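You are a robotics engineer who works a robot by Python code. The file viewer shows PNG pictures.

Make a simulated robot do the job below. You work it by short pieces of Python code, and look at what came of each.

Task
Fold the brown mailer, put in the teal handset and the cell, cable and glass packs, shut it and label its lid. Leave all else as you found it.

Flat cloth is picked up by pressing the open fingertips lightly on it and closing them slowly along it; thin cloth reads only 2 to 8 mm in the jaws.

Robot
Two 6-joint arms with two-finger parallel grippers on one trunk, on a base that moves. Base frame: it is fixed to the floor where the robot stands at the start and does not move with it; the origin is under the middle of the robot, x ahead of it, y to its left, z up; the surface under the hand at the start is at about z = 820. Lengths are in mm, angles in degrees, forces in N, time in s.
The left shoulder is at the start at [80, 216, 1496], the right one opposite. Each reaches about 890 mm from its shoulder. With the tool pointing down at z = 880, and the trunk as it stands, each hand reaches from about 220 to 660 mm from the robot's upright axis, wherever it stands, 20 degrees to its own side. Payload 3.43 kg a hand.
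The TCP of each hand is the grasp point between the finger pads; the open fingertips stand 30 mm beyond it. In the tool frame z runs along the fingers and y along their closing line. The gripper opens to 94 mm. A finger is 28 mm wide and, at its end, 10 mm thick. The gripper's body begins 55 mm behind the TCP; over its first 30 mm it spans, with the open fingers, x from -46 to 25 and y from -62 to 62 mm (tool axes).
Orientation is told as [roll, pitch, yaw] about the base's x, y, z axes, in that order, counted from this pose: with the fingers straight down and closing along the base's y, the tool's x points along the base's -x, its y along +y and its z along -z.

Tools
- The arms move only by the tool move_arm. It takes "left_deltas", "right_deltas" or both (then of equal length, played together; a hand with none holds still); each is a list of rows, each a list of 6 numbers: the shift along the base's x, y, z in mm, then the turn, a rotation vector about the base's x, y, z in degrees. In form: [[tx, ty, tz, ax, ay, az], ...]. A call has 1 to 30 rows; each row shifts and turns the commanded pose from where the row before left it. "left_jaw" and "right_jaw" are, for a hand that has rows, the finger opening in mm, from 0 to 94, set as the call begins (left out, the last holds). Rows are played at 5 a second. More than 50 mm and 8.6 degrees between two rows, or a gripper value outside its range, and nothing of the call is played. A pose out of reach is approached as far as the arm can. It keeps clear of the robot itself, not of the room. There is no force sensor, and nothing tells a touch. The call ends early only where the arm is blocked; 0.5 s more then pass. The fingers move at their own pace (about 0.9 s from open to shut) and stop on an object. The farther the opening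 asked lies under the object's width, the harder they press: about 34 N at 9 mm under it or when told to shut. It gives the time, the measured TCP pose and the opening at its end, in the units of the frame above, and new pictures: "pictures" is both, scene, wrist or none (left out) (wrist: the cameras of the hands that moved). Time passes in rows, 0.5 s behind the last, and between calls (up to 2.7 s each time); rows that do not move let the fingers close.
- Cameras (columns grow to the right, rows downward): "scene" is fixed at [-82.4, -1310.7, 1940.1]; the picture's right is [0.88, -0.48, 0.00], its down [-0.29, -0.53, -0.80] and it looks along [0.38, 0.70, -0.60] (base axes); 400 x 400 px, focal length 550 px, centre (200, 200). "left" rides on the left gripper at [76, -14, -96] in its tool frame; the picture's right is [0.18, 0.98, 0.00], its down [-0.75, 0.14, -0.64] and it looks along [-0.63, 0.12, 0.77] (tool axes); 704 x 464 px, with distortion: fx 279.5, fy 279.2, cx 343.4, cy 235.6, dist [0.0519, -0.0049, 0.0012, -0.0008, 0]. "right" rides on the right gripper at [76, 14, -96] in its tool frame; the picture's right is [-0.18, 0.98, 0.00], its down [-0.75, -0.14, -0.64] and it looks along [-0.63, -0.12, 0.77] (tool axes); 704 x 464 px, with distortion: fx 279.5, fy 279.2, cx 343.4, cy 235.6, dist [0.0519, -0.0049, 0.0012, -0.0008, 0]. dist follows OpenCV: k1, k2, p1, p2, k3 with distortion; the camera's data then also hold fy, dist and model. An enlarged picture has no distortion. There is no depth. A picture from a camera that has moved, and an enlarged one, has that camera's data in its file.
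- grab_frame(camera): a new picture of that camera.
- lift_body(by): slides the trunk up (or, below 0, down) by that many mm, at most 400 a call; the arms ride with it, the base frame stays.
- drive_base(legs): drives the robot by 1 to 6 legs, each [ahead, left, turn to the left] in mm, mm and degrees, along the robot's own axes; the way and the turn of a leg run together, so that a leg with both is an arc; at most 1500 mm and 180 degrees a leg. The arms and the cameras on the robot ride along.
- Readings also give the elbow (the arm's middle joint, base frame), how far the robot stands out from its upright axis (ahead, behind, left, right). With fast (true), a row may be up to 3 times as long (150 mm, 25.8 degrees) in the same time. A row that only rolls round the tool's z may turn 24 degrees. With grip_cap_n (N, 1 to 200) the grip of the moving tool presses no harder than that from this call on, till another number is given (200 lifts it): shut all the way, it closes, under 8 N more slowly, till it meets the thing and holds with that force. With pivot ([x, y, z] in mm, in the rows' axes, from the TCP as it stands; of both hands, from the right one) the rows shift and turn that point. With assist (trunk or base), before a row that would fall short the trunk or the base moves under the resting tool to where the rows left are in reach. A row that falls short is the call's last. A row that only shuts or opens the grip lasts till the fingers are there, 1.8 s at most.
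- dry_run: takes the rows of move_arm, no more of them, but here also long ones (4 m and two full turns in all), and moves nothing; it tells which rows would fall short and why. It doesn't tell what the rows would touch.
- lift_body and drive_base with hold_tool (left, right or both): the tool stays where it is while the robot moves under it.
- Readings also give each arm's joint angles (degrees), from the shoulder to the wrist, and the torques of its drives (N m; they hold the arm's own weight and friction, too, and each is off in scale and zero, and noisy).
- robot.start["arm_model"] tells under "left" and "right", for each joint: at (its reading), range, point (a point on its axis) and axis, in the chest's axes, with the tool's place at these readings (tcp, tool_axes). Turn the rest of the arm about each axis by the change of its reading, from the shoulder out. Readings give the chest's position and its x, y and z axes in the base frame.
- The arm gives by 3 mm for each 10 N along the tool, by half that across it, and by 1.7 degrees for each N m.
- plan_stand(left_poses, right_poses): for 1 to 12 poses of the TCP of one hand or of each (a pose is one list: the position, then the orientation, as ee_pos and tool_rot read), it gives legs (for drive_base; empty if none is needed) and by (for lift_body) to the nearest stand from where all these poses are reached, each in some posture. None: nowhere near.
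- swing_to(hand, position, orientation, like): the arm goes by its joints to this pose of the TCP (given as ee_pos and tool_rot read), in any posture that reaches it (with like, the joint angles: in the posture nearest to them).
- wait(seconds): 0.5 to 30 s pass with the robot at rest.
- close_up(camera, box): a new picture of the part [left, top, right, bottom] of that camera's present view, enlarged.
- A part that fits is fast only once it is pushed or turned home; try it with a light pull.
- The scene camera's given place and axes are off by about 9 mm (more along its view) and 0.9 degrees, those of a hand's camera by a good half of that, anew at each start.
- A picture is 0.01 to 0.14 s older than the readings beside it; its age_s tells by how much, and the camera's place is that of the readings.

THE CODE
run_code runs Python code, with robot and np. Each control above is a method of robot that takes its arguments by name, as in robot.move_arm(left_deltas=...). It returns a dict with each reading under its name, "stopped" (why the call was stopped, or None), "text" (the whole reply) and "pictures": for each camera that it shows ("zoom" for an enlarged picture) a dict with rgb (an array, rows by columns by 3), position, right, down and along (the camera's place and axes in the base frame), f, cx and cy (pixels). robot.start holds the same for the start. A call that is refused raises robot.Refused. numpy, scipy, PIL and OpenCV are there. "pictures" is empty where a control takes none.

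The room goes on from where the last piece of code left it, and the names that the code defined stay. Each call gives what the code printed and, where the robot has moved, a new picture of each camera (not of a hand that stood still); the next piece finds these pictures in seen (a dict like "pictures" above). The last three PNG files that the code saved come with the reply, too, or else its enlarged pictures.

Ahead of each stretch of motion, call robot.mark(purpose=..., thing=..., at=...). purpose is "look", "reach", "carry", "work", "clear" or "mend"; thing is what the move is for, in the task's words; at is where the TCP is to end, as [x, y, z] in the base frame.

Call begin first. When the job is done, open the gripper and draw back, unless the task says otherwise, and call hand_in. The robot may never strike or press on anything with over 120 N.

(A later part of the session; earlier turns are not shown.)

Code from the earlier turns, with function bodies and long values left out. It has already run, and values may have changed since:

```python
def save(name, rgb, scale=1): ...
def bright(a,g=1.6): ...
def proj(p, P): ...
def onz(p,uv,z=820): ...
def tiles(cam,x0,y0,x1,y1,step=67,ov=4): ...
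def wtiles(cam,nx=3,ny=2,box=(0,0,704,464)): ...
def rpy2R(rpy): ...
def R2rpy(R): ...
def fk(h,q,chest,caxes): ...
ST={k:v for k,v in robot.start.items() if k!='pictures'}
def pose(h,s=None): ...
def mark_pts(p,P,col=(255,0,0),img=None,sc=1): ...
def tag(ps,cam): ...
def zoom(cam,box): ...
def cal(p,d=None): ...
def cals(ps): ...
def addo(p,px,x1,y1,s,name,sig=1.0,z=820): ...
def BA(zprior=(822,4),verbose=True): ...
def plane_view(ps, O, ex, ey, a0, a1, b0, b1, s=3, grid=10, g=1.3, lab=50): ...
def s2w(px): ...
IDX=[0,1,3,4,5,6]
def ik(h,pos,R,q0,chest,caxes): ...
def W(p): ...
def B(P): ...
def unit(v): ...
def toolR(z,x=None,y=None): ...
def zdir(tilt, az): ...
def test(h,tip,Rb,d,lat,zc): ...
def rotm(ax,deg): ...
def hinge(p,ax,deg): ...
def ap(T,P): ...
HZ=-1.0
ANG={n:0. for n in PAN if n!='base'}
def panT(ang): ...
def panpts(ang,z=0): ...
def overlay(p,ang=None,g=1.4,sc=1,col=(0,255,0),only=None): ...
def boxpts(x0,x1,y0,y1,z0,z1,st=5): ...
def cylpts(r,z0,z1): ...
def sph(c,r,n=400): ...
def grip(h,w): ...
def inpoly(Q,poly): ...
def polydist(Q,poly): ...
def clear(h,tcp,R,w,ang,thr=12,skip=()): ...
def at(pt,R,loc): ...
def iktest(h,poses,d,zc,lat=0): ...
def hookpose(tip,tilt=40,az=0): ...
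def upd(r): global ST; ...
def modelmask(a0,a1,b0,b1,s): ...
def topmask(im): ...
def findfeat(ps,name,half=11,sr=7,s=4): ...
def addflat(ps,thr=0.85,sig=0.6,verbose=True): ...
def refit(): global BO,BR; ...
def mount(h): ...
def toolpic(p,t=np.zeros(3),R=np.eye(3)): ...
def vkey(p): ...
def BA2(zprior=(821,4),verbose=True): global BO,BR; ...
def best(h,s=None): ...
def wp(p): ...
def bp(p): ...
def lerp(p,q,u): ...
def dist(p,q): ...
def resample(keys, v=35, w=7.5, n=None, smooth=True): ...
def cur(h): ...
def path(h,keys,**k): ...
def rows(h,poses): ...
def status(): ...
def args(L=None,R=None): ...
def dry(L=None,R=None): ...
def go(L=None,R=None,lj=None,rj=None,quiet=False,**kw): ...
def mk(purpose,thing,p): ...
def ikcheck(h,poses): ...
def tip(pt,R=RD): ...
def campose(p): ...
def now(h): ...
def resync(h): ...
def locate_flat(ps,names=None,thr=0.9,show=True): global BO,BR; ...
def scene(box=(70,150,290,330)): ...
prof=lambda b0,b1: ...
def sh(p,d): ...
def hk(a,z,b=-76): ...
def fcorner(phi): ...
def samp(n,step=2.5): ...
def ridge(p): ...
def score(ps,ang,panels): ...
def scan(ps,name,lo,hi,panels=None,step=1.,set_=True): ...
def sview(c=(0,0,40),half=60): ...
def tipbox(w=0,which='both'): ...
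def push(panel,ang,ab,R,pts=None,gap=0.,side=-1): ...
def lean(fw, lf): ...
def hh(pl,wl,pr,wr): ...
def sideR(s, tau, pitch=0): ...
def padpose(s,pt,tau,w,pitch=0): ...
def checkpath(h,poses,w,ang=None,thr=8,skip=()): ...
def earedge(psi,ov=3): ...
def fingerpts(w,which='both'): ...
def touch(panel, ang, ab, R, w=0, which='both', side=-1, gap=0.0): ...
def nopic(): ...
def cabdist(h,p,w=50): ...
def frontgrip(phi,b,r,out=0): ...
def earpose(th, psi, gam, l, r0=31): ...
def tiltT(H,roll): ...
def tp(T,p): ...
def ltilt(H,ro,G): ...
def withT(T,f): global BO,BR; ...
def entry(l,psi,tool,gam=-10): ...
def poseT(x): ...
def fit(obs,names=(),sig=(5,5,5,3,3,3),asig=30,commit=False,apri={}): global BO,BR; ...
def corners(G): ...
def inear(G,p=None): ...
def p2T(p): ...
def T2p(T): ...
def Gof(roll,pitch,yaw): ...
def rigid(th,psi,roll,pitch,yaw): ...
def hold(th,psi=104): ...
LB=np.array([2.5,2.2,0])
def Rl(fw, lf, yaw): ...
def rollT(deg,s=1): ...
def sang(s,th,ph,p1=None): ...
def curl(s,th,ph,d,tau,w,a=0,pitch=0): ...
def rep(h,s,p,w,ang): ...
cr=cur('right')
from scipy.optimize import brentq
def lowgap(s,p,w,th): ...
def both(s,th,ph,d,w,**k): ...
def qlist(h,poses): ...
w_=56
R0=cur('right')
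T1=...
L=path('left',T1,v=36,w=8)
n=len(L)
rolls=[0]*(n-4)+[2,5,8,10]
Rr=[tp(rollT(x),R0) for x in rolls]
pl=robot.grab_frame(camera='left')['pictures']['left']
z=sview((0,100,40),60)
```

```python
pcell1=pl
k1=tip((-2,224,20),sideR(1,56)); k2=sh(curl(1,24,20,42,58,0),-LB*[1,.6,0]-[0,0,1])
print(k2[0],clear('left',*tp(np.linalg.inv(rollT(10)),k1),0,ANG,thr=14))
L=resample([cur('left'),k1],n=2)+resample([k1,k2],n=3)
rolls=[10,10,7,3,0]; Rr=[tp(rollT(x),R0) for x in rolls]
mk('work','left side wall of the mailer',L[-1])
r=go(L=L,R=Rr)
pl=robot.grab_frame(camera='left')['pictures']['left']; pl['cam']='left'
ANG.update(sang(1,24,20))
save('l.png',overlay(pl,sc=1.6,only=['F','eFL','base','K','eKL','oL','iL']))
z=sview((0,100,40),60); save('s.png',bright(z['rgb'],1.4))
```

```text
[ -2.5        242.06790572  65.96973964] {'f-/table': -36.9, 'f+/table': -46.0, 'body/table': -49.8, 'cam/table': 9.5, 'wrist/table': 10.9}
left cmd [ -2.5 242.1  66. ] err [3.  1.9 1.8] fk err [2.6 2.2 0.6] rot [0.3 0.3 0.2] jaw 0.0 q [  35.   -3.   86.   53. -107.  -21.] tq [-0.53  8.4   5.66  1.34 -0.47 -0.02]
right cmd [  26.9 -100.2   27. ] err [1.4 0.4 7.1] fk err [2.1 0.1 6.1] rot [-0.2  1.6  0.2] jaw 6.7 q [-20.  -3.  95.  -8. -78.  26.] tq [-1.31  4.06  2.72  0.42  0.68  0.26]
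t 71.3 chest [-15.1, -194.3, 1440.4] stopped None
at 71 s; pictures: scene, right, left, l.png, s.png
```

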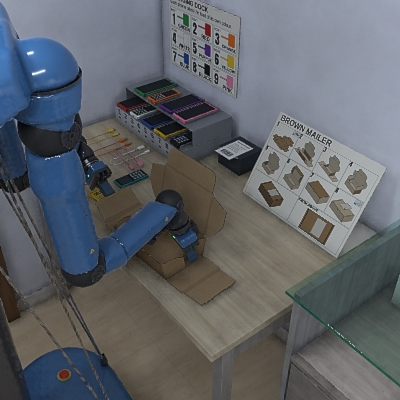

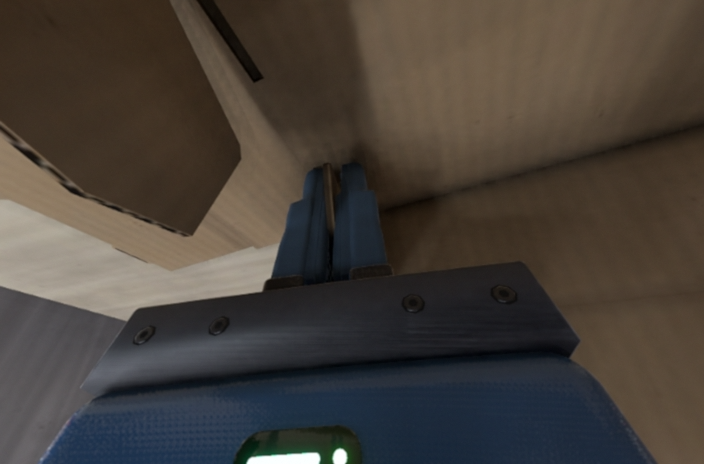

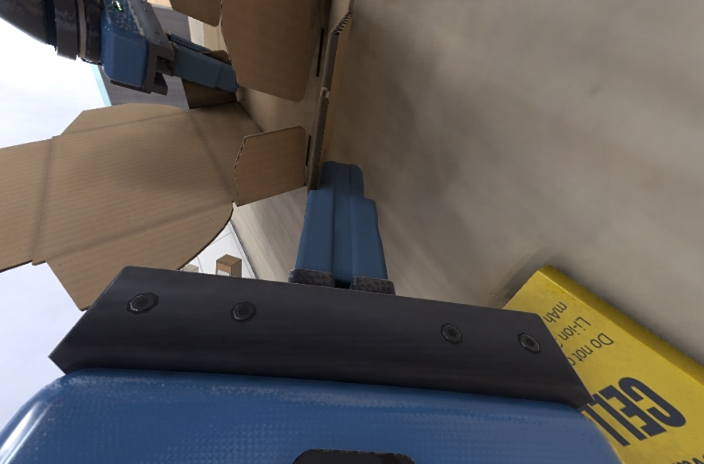

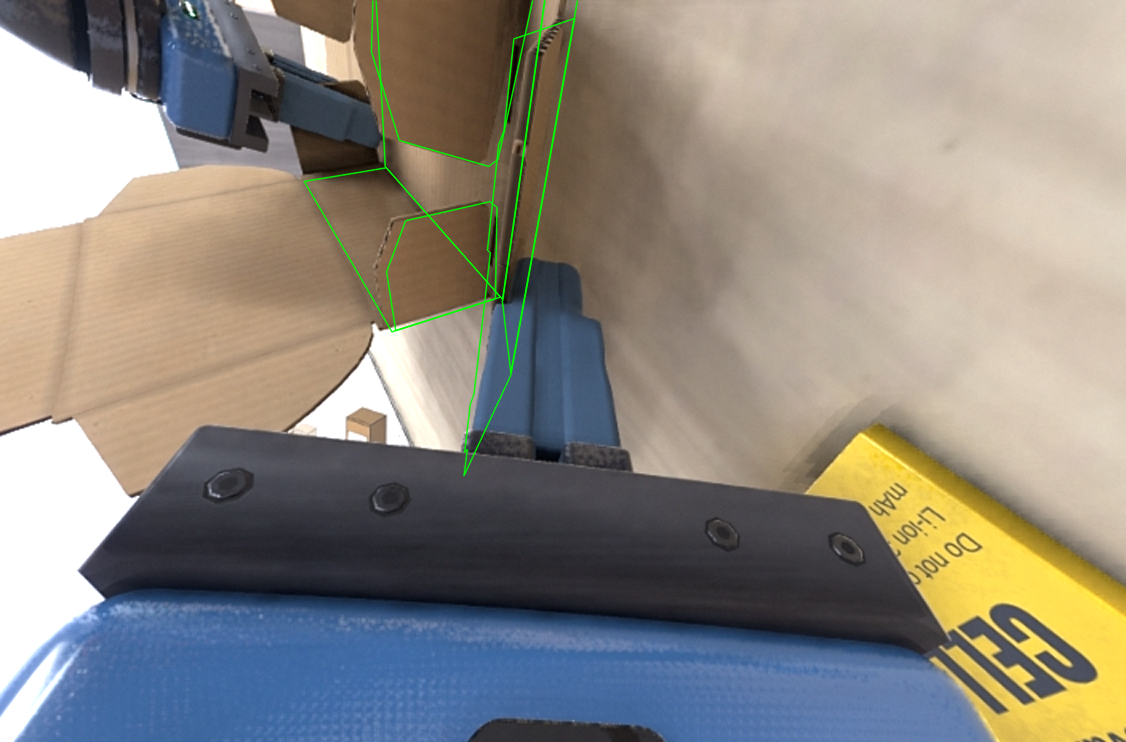

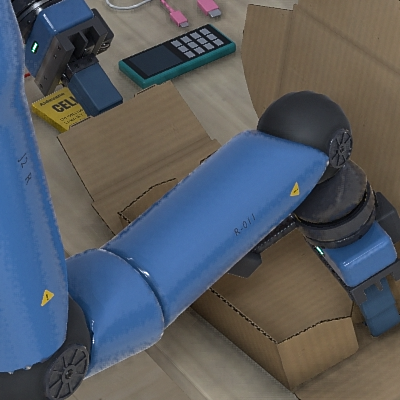

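```python
pcell2=pl; z['cam']='scene'
zl=zoom('left',[200,0,400,260]); save('l.png',bright(zl['rgb'],1.4),1.6)
scan([pl],'K',65,90,panels=['K','lid','fL']); scan([pl],'eKL',70,95); 
best_=[]
for th in np.arange(20,40,1.):
    for ph in np.arange(0,26,2.):
        best_.append((score([pl,z],{**ANG,**sang(1,th,ph)},['oL','iL']),th,ph))
best_.sort(reverse=True); print([tuple(np.round(x,2)) for x in best_[:5]])
ANG.update(sang(1,*best_[0][1:]))
save('s.png',overlay(z,sc=2.5,only=['F','eFR','oL','iL','K','lid','fL']))
save('r.png',overlay(pl,sc=1.6,only=['F','eFL','base','K','eKL','oL','iL','lid','fL']))
```

```text
K [(82.0, 14.96), (72.0, 6.59)]
eKL [(81.0, 3.6), (77.0, 3.59), (93.0, 2.56)]
[(np.float64(23.82), np.float64(32.0), np.float64(2.0)), (np.float64(23.65), np.float64(33.0), np.float64(0.0)), (np.float64(22.91), np.float64(31.0), np.float64(4.0)), (np.float64(22.19), np.float64(32.0), np.float64(0.0)), (np.float64(22.15), np.float64(30.0), np.float64(6.0))]
at 71 s; pictures: l.png, s.png, r.png
```

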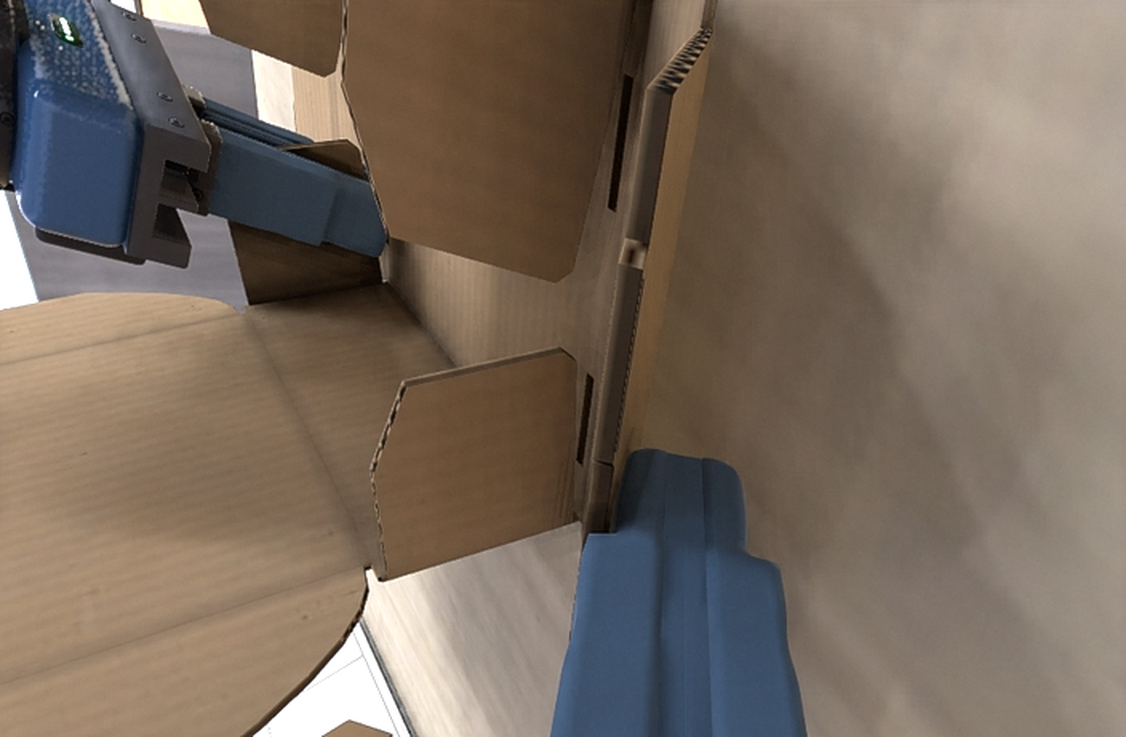

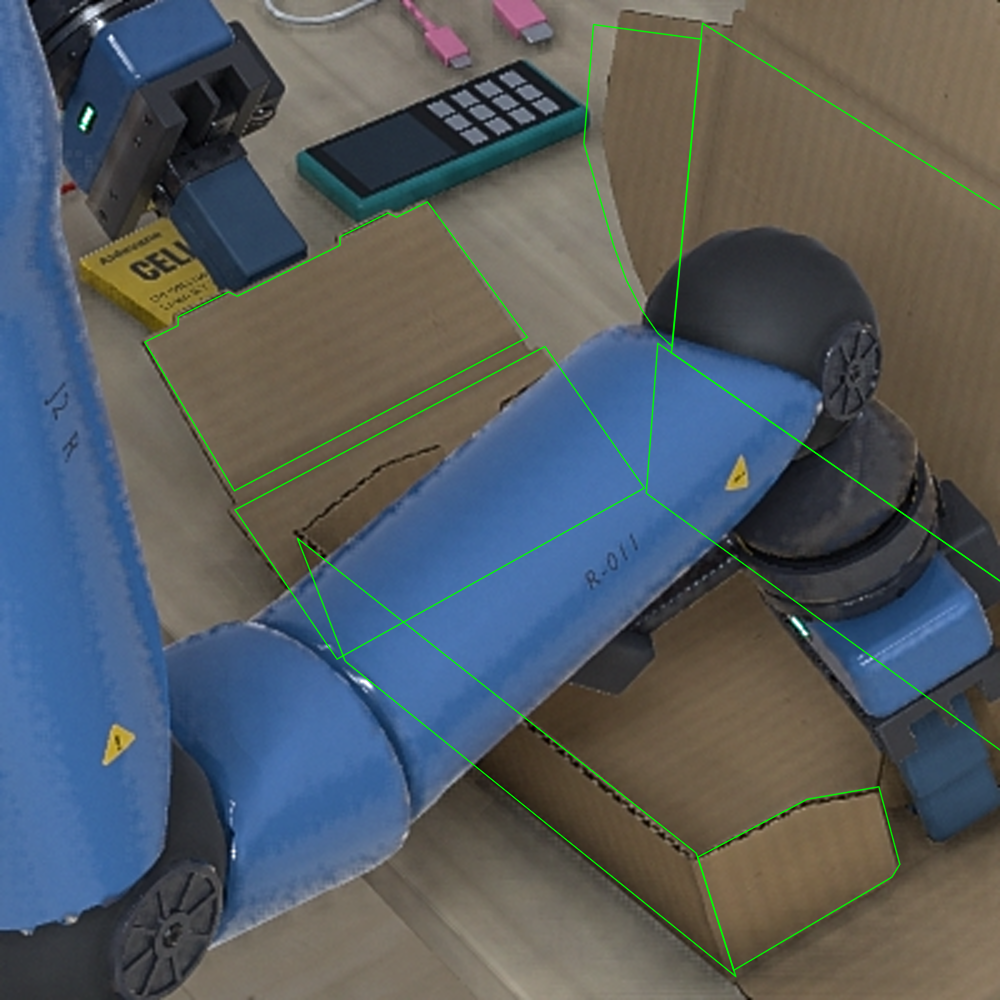

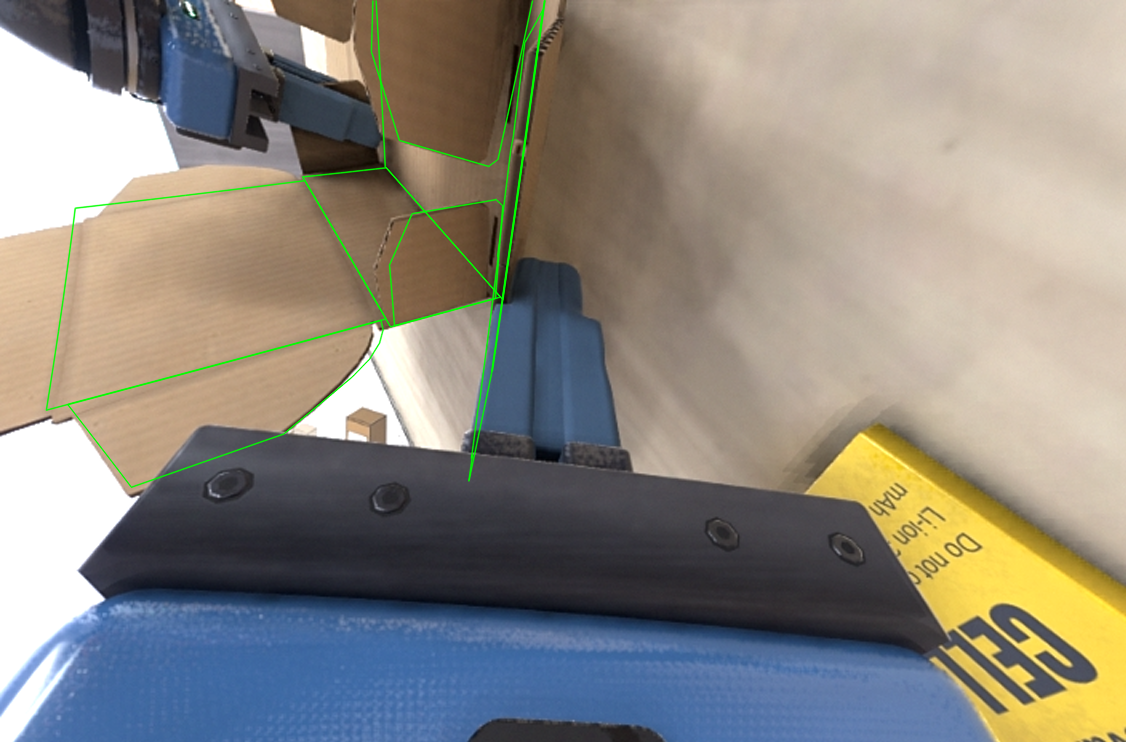

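```python
ANG.update({'K':75,'eKL':81,'F':78}); w_=56
st=[(45,6,42,64),(57,22,41,68),(62,45,40,70),(63,70,41,67)]
keys=[curl(1,*x,w_) for x in st]; angs=[sang(1,*x[:2]) for x in st]
for th,ph,d in [(76,80,42),(89,86,43),(89,115,50)]:
    tau,p=both(1,th,ph,d,w_); keys.append(p); angs.append(sang(1,th,ph)); print('tau',round(tau,1))
for p,a_ in zip(keys,angs): rep('left',1,p,w_,{**a_,'eFL':90,'eKL':90})
c=cur('left'); k0=(c[0]+[0,-3,8],sideR(1,63))
L=[k0]+resample([k0]+[sh(k,-LB*[1,.7,0]-[0,0,1]) for k in keys],v=20,w=6)
print(len(L)); ikcheck('left',L); print(min(hh(p,w_,cur('right'),7) for p in L[-4:]))
checkpath('left',L,w_,sang(1,90,100),thr=15,skip=('oL','sL','iL'))
```

```text
tau 55.2
tau 39.0
tau 28.9
{'oL': 45, 'sL': 3, 'iL': 3, 'eFL': 90, 'eKL': 90} tcp [  0. 238.  65.] lo [223.  26.] r 113 up [199.  77.] {'f-/iL': 0.0}
{'oL': 57, 'sL': 11, 'iL': 11, 'eFL': 90, 'eKL': 90} tcp [  0. 205.  82.] lo [187.  45.] r 87 up [166.  97.] {'f-/iL': -0.0}
{'oL': 62, 'sL': 22, 'iL': 22, 'eFL': 90, 'eKL': 90} tcp [  0. 175.  84.] lo [156.  47.] r 64 up [137. 100.] {'f-/iL': 0.0}
{'oL': 63, 'sL': 35, 'iL': 35, 'eFL': 90, 'eKL': 90} tcp [  0. 158.  79.] lo [141.  42.] r 51 up [119.  93.] {'f-/iL': 0.0, 'f+/oL': 4.4}
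{'oL': 76, 'sL': 40, 'iL': 40, 'eFL': 90, 'eKL': 90} tcp [  0. 134.  81.] lo [125.  41.] r 44 up [93. 87.] {'f-/iL': 0.0, 'f+/oL': -0.0}
{'oL': 89, 'sL': 43, 'iL': 43, 'eFL': 90, 'eKL': 90} tcp [  0. 112.  82.] lo [115.  41.] r 42 up [72. 76.] {'f-/iL': 0.0, 'f+/eFL': 3.7, 'f+/eKL': 3.7, 'f+/oL': -0.0}
{'oL': 89, 'sL': 58, 'iL': 58, 'eFL': 90, 'eKL': 90} tcp [  0. 105.  65.] lo [115.  26.] r 27 up [66. 53.] {'f-/iL': 0.0, 'f+/eFL': 3.5, 'f+/eKL': 3.5, 'f+/oL': 0.0}
13
left 13 rows; least margin (np.float64(6.0), 0, array([  36.,   -3.,   84.,   57., -109.,  -21.])) max joint step 5.9 end [ -5.  -9. 104.  28. -88.  14.]
96.1
left near: {'f+/eFL': (-0.9, 12), 'f+/eKL': (-1.0, 12)}
at 71 s; pictures: none, as the robot has not moved
```

```python
mk('work','left side wall of the mailer',L[-1])
r=go(L=L,lj=w_)
pl=robot.grab_frame(camera='left')['pictures']['left']; pl['cam']='left'
ANG.update(sang(1,89,115,35)); ANG.update({'eFL':90,'eKL':90})
save('l.png',overlay(pl,sc=1.6,only=['F','eFL','base','K','eKL','oL','iL']))
z=sview((0,100,40),50); z['cam']='scene'; save('s.png',bright(z['rgb'],1.4))
zl=zoom('left',[200,0,500,260]); save('r.png',bright(zl['rgb'],1.4),1.6)
```

```text
left cmd [ -2.5 103.2  64.3] err [ 4.2  9.  15.7] fk err [ 4.2  9.5 16.1] rot [-2.3 -0.4 -0.2] jaw 56.1 q [ -3.  -9. 105.  30. -90.  13.] tq [-4.78 -1.53 -5.79 -1.1   0.89 -0.01]
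right cmd [  26.9 -100.2   27. ] err [1.4 0.3 6.6] fk err [3.8 1.1 6.2] rot [-1.   1.5  0.4] jaw 6.7 q [-20.  -2.  94.  -9. -78.  26.] tq [-4.59  2.53  3.77  2.    0.21  0.28]
t 74.2 chest [-19.0, -191.0, 1440.7] stopped None
at 74 s; pictures: scene, left, l.png, s.png, r.png
```

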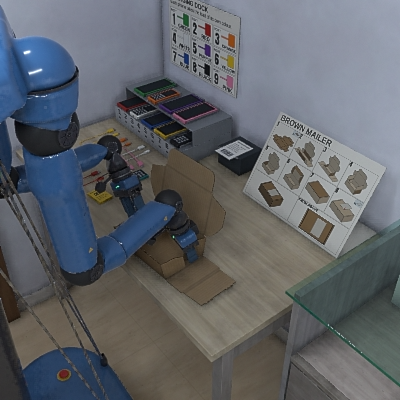

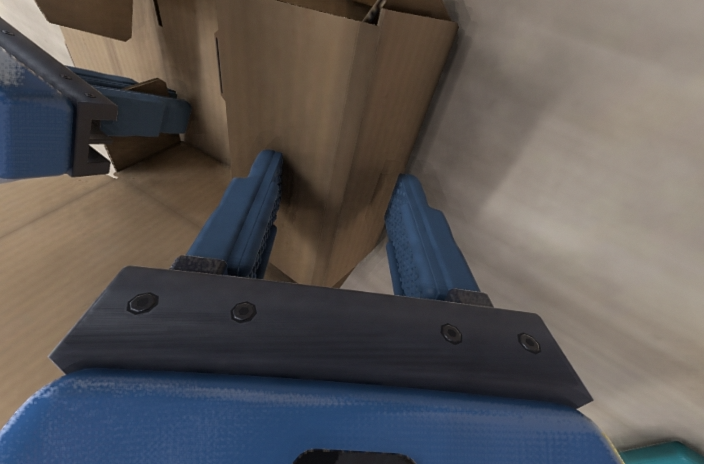

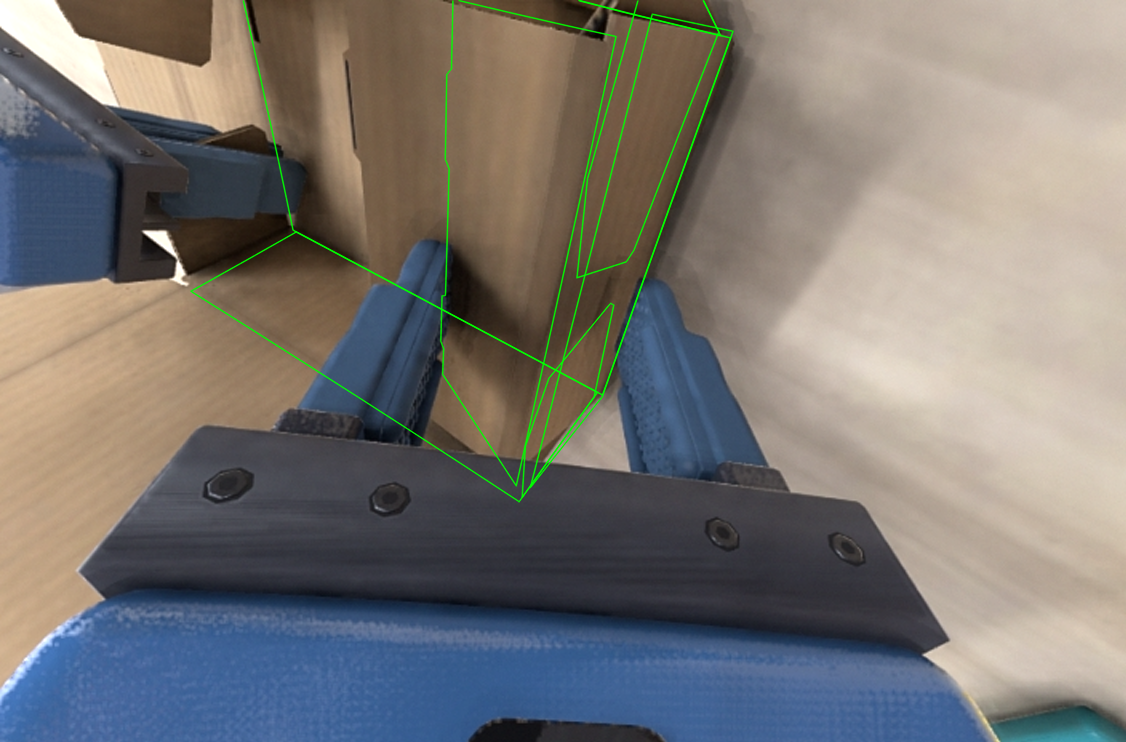

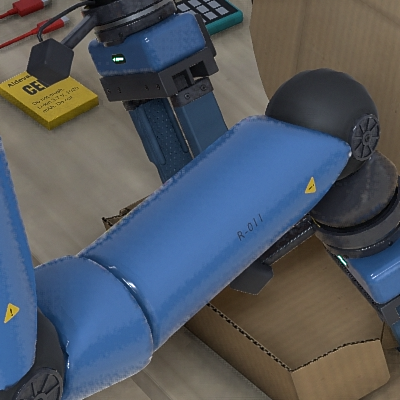

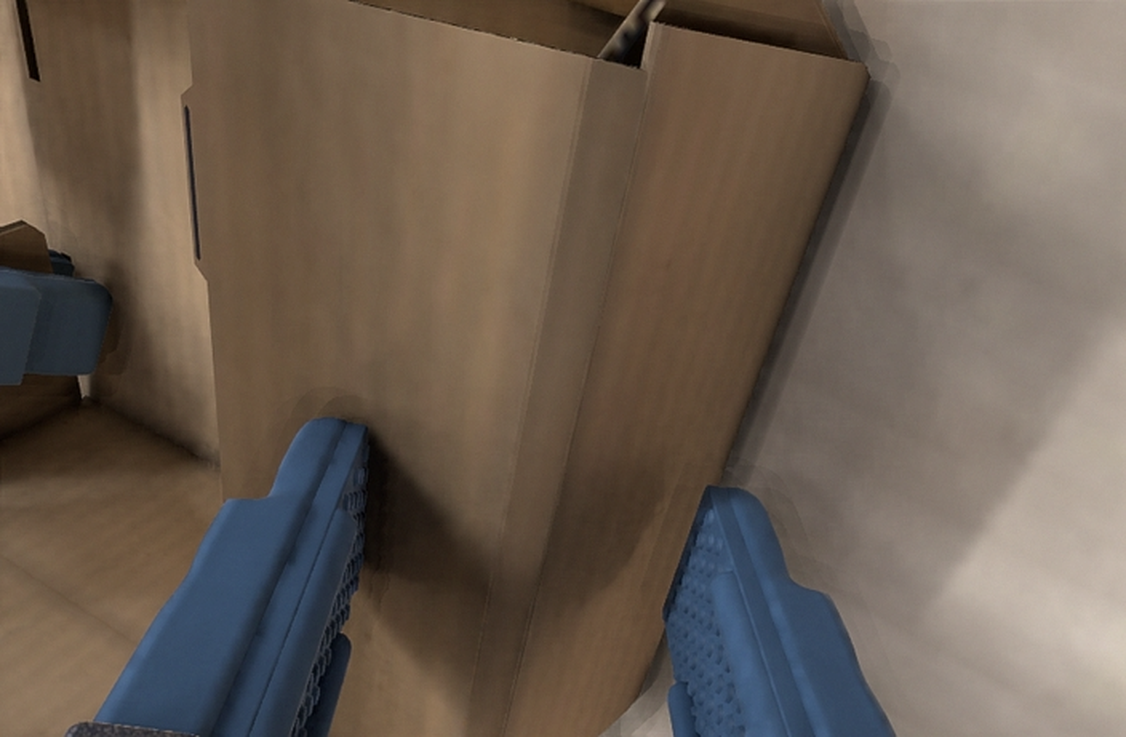

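```python
pr=robot.grab_frame(camera='right')['pictures']['right']; pr['cam']='right'
save('r.png',bright(pr['rgb'],1.5),1.6)
z1=zoom('left',[310,0,430,80]); z1['cam']='left'; save('l.png',bright(z1['rgb'],1.8),1.6)
z2=zoom('left',[250,210,400,310]); z2['cam']='left'; save('s.png',bright(z2['rgb'],1.8),1.6)
print(r['text'])
```

```text
t: 74.2
left_ee_pos: [366.6, -49.4, 902.7]
left_tool_rot: [-31.2, -0.4, 15.1]
left_gripper_width: 56.1
left_joint angles: [-2.7, -8.7, 0.0, 105.4, 30.3, -89.8, 12.8]
left_joint torques: [-4.78, -1.53, -0.18, -5.79, -1.1, 0.89, -0.01]
left_elbow: [20.4, 28.4, 1077.2]
right_ee_pos: [448.0, -247.0, 856.3]
right_tool_rot: [-1.9, -16.8, 2.2]
right_gripper_width: 6.7
right_joint angles: [-20.4, -2.3, 0.0, 94.1, -8.8, -77.5, 26.2]
right_joint torques: [-4.59, 2.53, 0.62, 3.77, 2.0, 0.21, 0.28]
right_elbow: [108.5, -387.3, 1075.7]
left joints allow a turn about the tool's z of: [180.0, -150.0]
trunk travel left (down, up): [-772.0, 68.0]
robot x, y, heading: [-12.2, -193.0, 6.6]
stands out: [483.0, 363.0, 339.0, 317.0]
chest position: [-19.0, -191.0, 1440.7]
chest axes: [[0.9932, 0.1166, 0.0035], [-0.1166, 0.9932, -0.0018], [-0.0037, 0.0014, 1.0]]
at 74 s; pictures: r.png, l.png, s.png
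```

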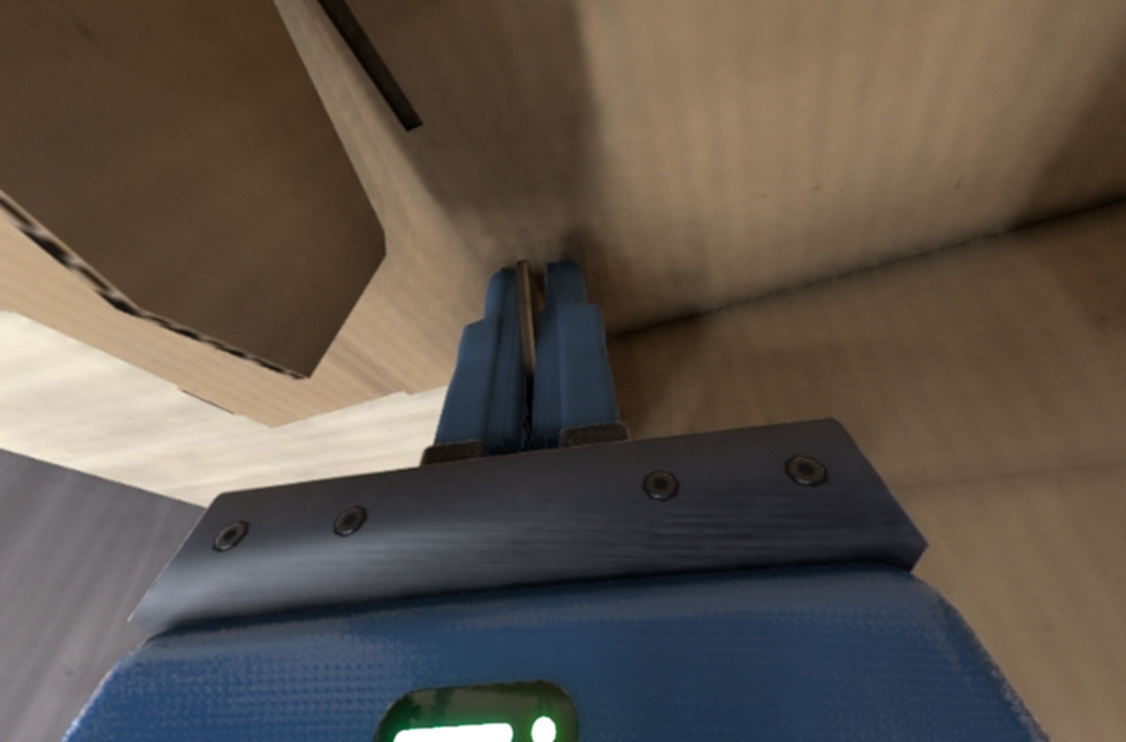

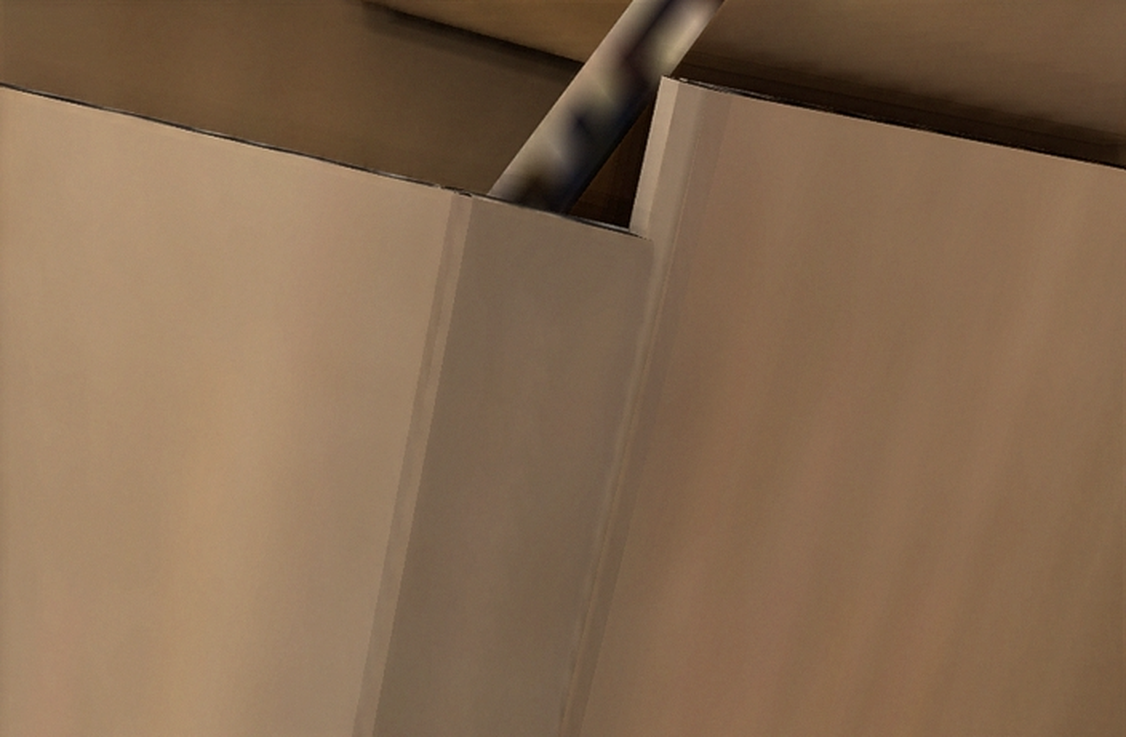

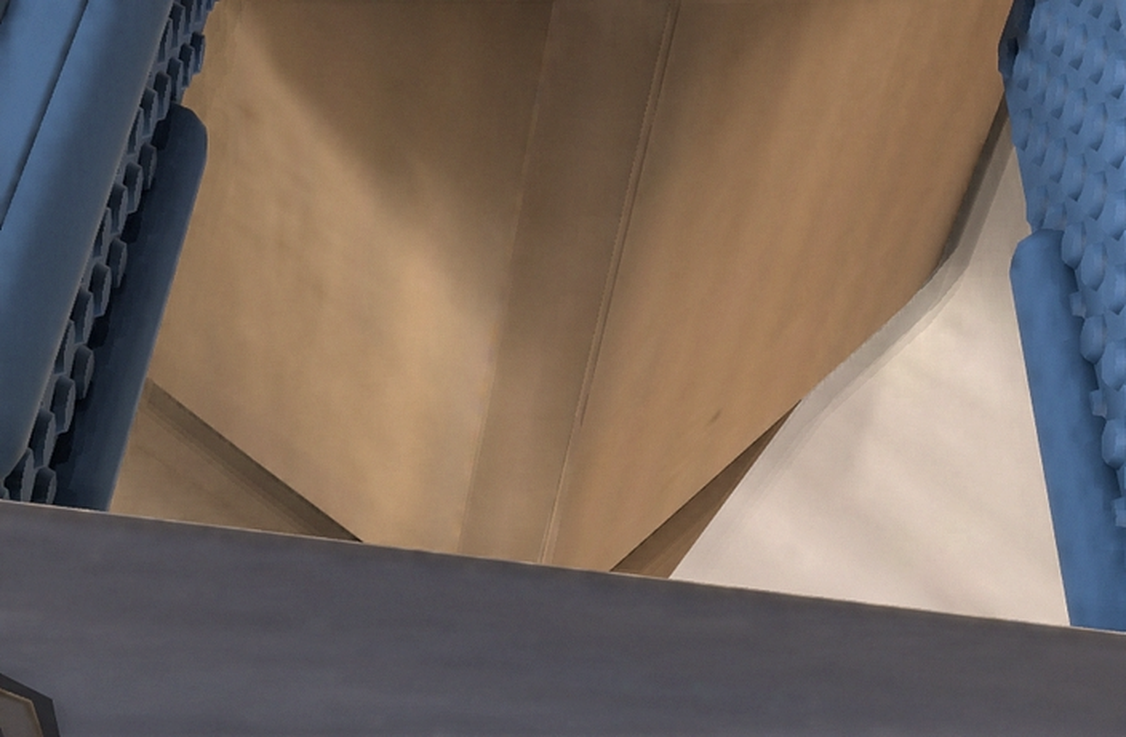

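```python
ANG.update(sang(1,90,88,45))
obs=[(z1,1.6,(680,79),'oL',(-73,181.5,-2)),(z1,1.6,(462,195),'sL',(-69,188,-2)),(z1,1.6,(650,238),'sL',(-69,181.5,-2)),
     (pl,1.6,(346,52),'iL',(-49,257.3,-2)),(pl,1.6,(355,150),'iL',(-26,257.3,-2)),(pl,1.6,(731,35),'oL',(-73,113.3,-2)),(pl,1.6,(294,229),'base',(71.5,-110.3,0)),(pl,1.6,(188,285),'K',(139.7,-110.3))]
G=fit(obs,['oL','sL','iL','K'],sig=(2,2,1,.5,.5,1))
def edgefit(p,sc,uvs,panel,e0,e1,name,lo,hi,G=np.eye(4),extra={}):
    q=cal(p); out=[]
    for a_ in np.arange(lo,hi,.5):
        T=G@panT({**ANG,**extra,name:a_})[panel]
        U=(proj(q,np.array([W(x) for x in ap(T,np.linspace((*e0,HZ),(*e1,HZ),300))]))+.5)*sc-.5
        out.append((np.mean([np.linalg.norm(U-u,axis=1).min() for u in uvs]),a_))
    return min(out)
for F_ in (74,76,78,80,82,86): print(F_,edgefit(z1,1.6,[(532,203),(680,0)],'eFL',(-137.5,110.3),(-135,152),'eFL',80,160,G,{'F':F_}))
scan([pr],'F',68,90,panels=['eFR'],set_=False)
save('l.png',withT(G,lambda:overlay(pl,sc=1.6,only=['F','base','K','oL','sL','iL'])))
```

```text
pose [-0.1 -1.2 -0.6  0.2  0.1 -0.5] {'oL': 95.4, 'sL': 48.3, 'iL': 40.9, 'K': 76.0} res [0.6 0.9 0.8 2.3 0.5 0.7 0.5 0.1]
74 (np.float64(14.770196873812512), np.float64(108.5))
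76 (np.float64(12.394105526372215), np.float64(111.5))
78 (np.float64(7.923623213766923), np.float64(114.5))
80 (np.float64(2.345134269887293), np.float64(119.0))
82 (np.float64(6.989005569965043), np.float64(124.0))
86 (np.float64(33.34412254242778), np.float64(138.0))
F [(77.0, 4.43)]
at 74 s; pictures: l.png
```

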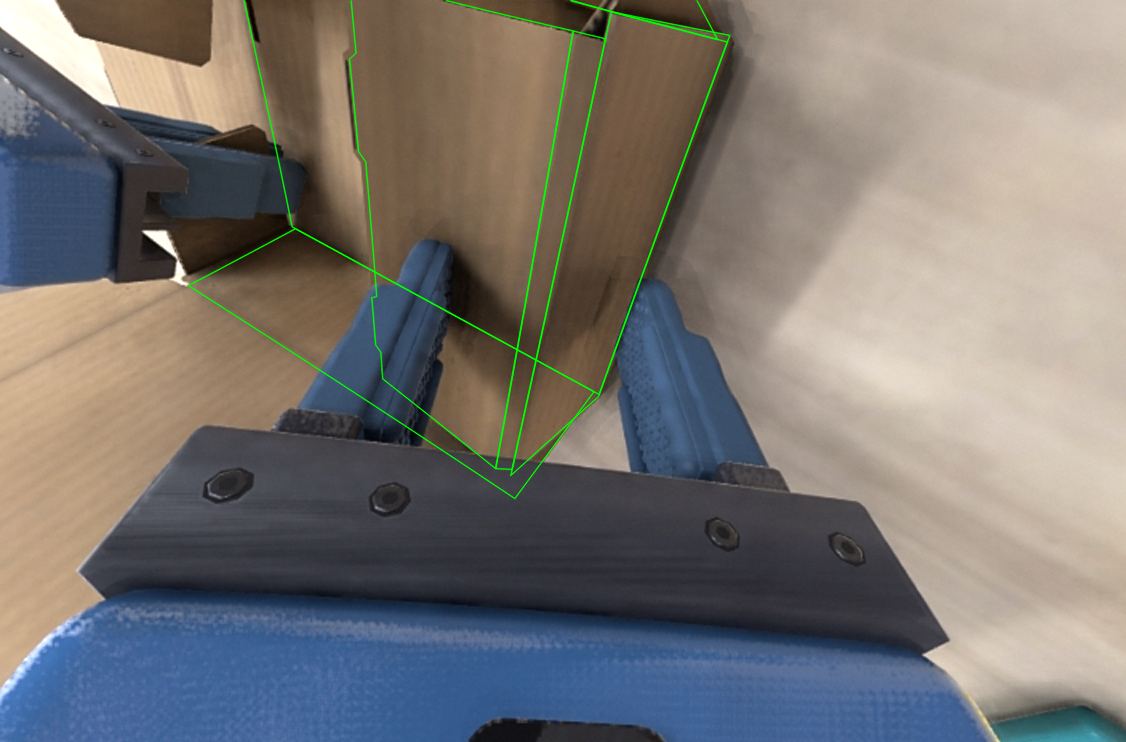

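```python
def corner(s,th,ph,d,p1=None,a=0):
    n='L' if s>0 else 'R'; return ap(panT(sang(s,th,ph,p1))['i'+n],(a,s*(188+d),-2))
def upose(s,pt,tau,w): R=sideR(s,tau); return at(pt,R,(0,-s*w/2,30)),R
t_,R_=now('left'); act=bp((t_,R_)); upc=act[0]+act[1]@np.array([0,-28,30])
print(upc, ap(np.linalg.inv(G@panT(ANG)['iL']),upc))
OFF=np.array([0,-1.0,-0.4])-LB*[1,.8,0]-[0,0,1]
k=sh(upose(1,corner(1,86,72,28,38),31,56),OFF); print(k[0])
L=resample([cur('left'),k],n=4)
mk('mend','left side wall of the mailer',L[-1])
r=go(L=L)
pl=robot.grab_frame(camera='left')['pictures']['left']; pl['cam']='left'
ANG.update(sang(1,86,72,38)); ANG.update({'eFL':88,'eKL':88,'F':78})
save('l.png',overlay(pl,sc=1.6,only=['F','eFL','base','K','eKL','oL','iL']))
zl=zoom('left',[200,0,500,260]); zl['cam']='left'; save('r.png',bright(zl['rgb'],1.4),1.6)
```

```text
left now [  0.2 112.8  80.4] err [ 2.7  9.6 16.1] rot [-2.36 -0.55 -0.2 ]
[ 0.17531647 73.29281568 69.30366906] [ -0.53594752 214.96947921  -1.99501768]
[ -2.5        125.52792297  93.73273384]
left cmd [ -2.5 125.5  93.7] err [1.  3.5 0.2] fk err [2.2 2.7 0.5] rot [ 0.  -0.1  0.4] jaw 55.8 q [  1. -10. 109.  31. -94.  12.] tq [-0.4   7.23  5.58  0.51  0.23 -0.09]
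right cmd [  26.9 -100.2   27. ] err [1.3 0.5 6.6] fk err [1.6 0.6 5.8] rot [-0.8  1.5  0.3] jaw 6.8 q [-21.  -3.  95.  -9. -78.  26.] tq [-0.31  3.53  3.44  0.55  0.72  0.27]
t 75.5 chest [-16.2, -194.0, 1440.2] stopped None
at 75 s; pictures: scene, left, l.png, r.png
```

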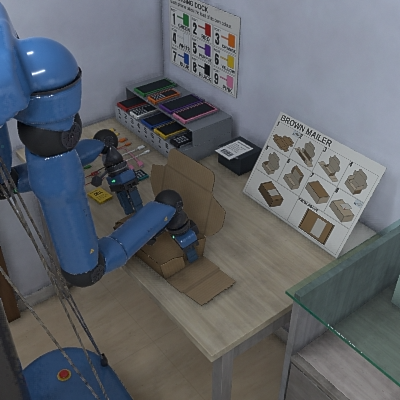

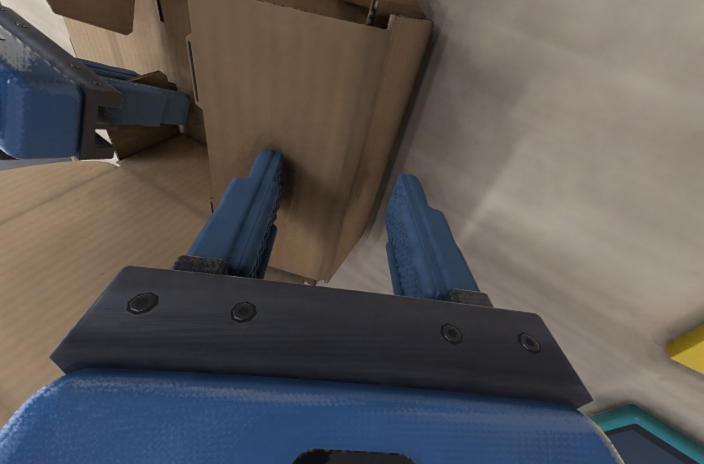

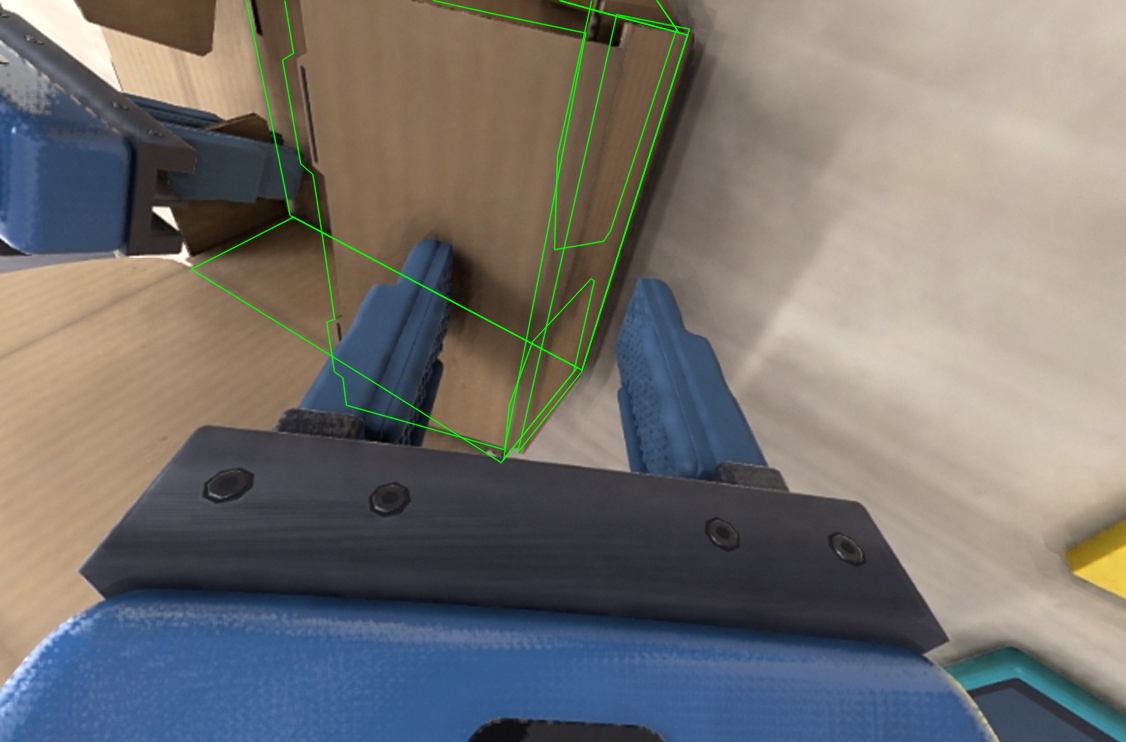

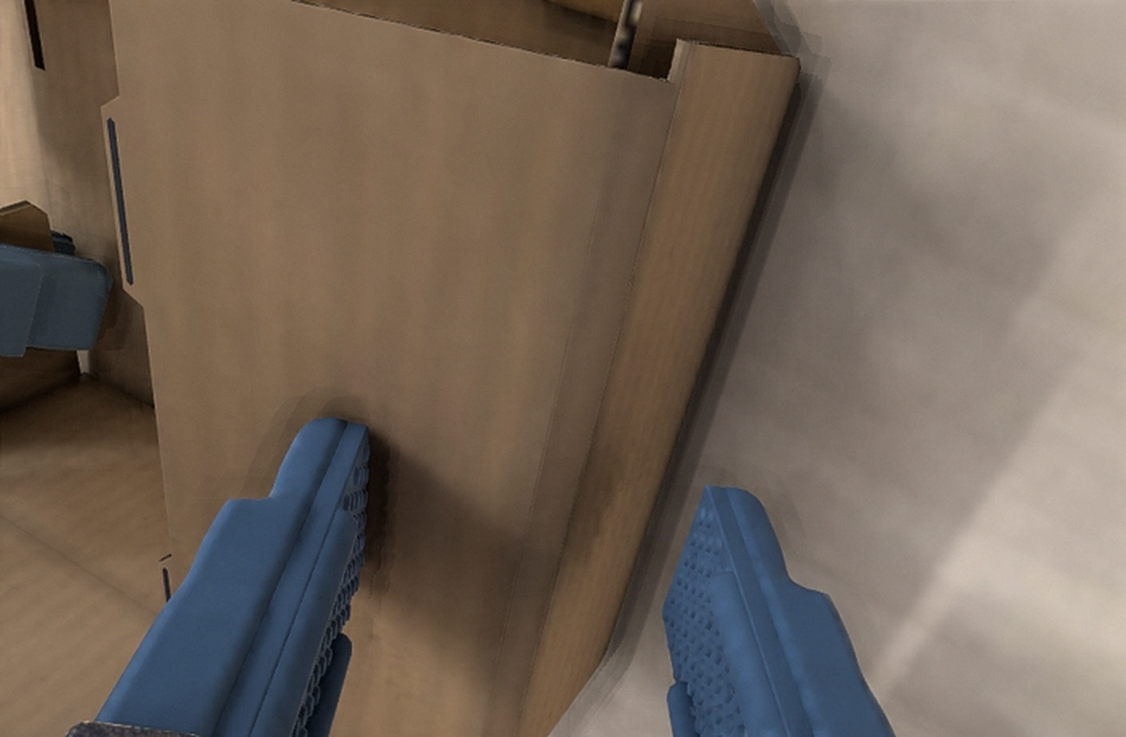

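```python
obs=[(zl,1.6,(688,42),'oL',(-73,181.5,-2)),(zl,1.6,(618,68),'sL',(-69,188,-2)),(zl,1.6,(678,82),'sL',(-69,181.5,-2)),
     (zl,1.6,(101,107),'iL',(-49,257.3,-2)),(zl,1.6,(124,288),'iL',(-26,257.3,-2)),(zl,1.6,(800,58),'oL',(-73,113.3,-2)),(pl,1.6,(294,216),'base',(71.5,-110.3,0)),(pl,1.6,(191,264),'K',(139.7,-110.3))]
G=fit(obs,['oL','sL','iL','K'],sig=(2,2,1,.5,.5,1))
for F_ in (76,78,80,82): print(F_,edgefit(zl,1.6,[(618,66),(632,0)],'eFL',(-137.5,110.3),(-135,152),'eFL',70,160,G,{'F':F_}))
t_,R_=now('left'); act=bp((t_,R_)); upc=act[0]+act[1]@np.array([0,-28,30])
print(upc, ap(np.linalg.inv(G@panT(ANG)['iL']),upc))
z2=zoom('left',[285,255,345,295]); z2['cam']='left'; save('s.png',bright(z2['rgb'],1.8),1.4)
ANG['eFL']=88
save('l.png',withT(G,lambda:overlay(z2,sc=1.4,g=1.8,only=['K','eKL','oL','sL','iL'])))
```

```text
pose [ 0.1  0.9 -0.5  0.4  0.  -0.4] {'oL': 84.4, 'sL': 53.7, 'iL': 22.6, 'K': 77.8} res [0.3 0.7 0.9 1.2 0.3 0.2 0.3 0.2]
76 (np.float64(0.7923116106677703), np.float64(83.5))
78 (np.float64(1.15280774565019), np.float64(83.5))
80 (np.float64(1.6841980982834759), np.float64(83.0))
82 (np.float64(2.4460637792242244), np.float64(82.5))
left now [ -1.2 130.   93.2] err [ 1.3  4.4 -0.5] rot [-0.09 -0.19  0.34]
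[-0.93314824 90.49702961 81.97772032] [ -1.62732784 215.1288717   -2.7755932 ]
at 75 s; pictures: s.png, l.png
```

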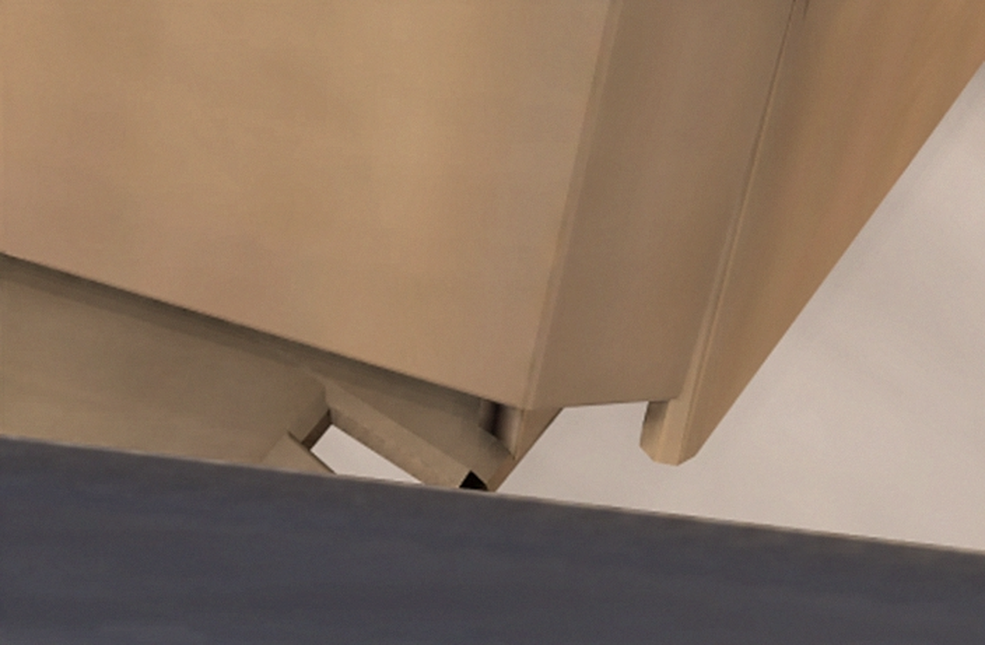

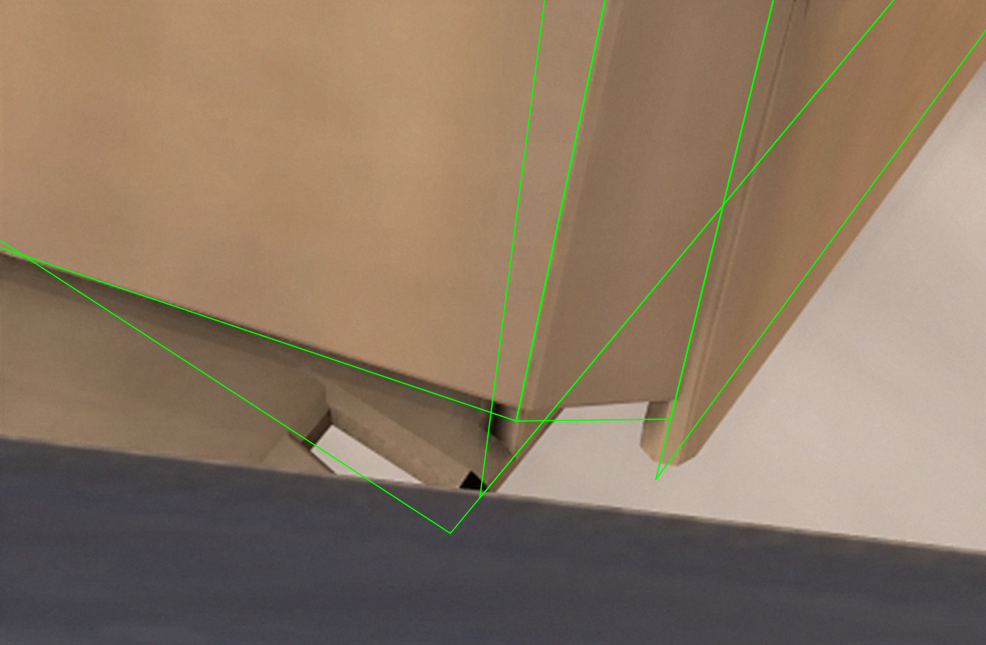

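```python
OFF=np.array([-1.5,-1.5,-0.8]); w_=38
seq=[(85.5,76,48,29,47),(87,78,48,27,38),(88,88,48,26,38),(88,100,45,25,38),(88,111,42,24,38),(88,121,40,23,38)]
L=[]
for th,ph,p1,tau,w in seq:
    k=sh(upose(1,corner(1,th,ph,27,p1),tau,w),OFF); L.append(k); rep('left',1,sh(k,-OFF),w,{**sang(1,th,ph,p1),'eFL':90,'eKL':90})
print(cur('left')[0])
mk('work','left side wall of the mailer',L[-1])
r=go(L=L,lj=w_)
pl=robot.grab_frame(camera='left')['pictures']['left']; pl['cam']='left'
ANG.update(sang(1,88,121,40)); ANG.update({'eFL':90,'eKL':90})
save('l.png',overlay(pl,sc=1.6,only=['F','eFL','base','K','eKL','oL','iL']))
zl=zoom('left',[200,0,500,260]); zl['cam']='left'; save('r.png',bright(zl['rgb'],1.4),1.6)
```

```text
{'oL': 86, 'sL': 48, 'iL': 28, 'eFL': 90, 'eKL': 90} tcp [  0. 124.  96.] lo [130.  58.] r 62 up [89. 81.] {'f-/iL': 0.0}
{'oL': 87, 'sL': 48, 'iL': 30, 'eFL': 90, 'eKL': 90} tcp [  0. 117.  98.] lo [120.  62.] r 64 up [86. 80.] {'f-/iL': 0.0, 'f+/oL': 2.7, 'f+/sL': 4.2}
{'oL': 88, 'sL': 48, 'iL': 40, 'eFL': 90, 'eKL': 90} tcp [  0. 114.  93.] lo [118.  58.] r 59 up [84. 75.] {'f-/iL': 0.0, 'f+/eFL': 7.1, 'f+/eKL': 7.1, 'f+/oL': 1.9, 'f+/sL': 5.4}
{'oL': 88, 'sL': 45, 'iL': 55, 'eFL': 90, 'eKL': 90} tcp [  0. 114.  88.] lo [119.  53.] r 54 up [84. 69.] {'f-/iL': 0.0, 'f+/eFL': 7.5, 'f+/eKL': 7.5, 'f+/oL': 2.6, 'f+/sL': 7.9}
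{'oL': 88, 'sL': 42, 'iL': 69, 'eFL': 90, 'eKL': 90} tcp [  0. 115.  84.] lo [120.  49.] r 50 up [86. 64.] {'f-/iL': -0.0, 'f+/oL': 4.3}
{'oL': 88, 'sL': 40, 'iL': 81, 'eFL': 90, 'eKL': 90} tcp [  0. 117.  80.] lo [123.  45.] r 47 up [88. 60.] {'f-/iL': -0.0, 'f+/oL': 6.6}
[ -2.5        125.52792297  93.73273384]
left cmd [ -1.5 115.3  79.5] err [2.2 2.5 5.3] fk err [2.3 2.3 5.5] rot [-1.1 -0.4  0.1] jaw 38.6 q [ -6.  -8. 108.  23. -93.  17.] tq [ 0.9   3.03  1.94 -1.11  0.07 -0.14]
right cmd [  26.9 -100.2   27. ] err [1.3 0.4 6.6] fk err [1.7 1.4 5.5] rot [-0.8  1.5  0.3] jaw 6.8 q [-21.  -3.  95.  -9. -78.  26.] tq [-0.23  2.97  3.36  0.51  0.42  0.22]
t 76.9 chest [-17.0, -193.6, 1440.2] stopped None
at 77 s; pictures: scene, left, l.png, r.png
```

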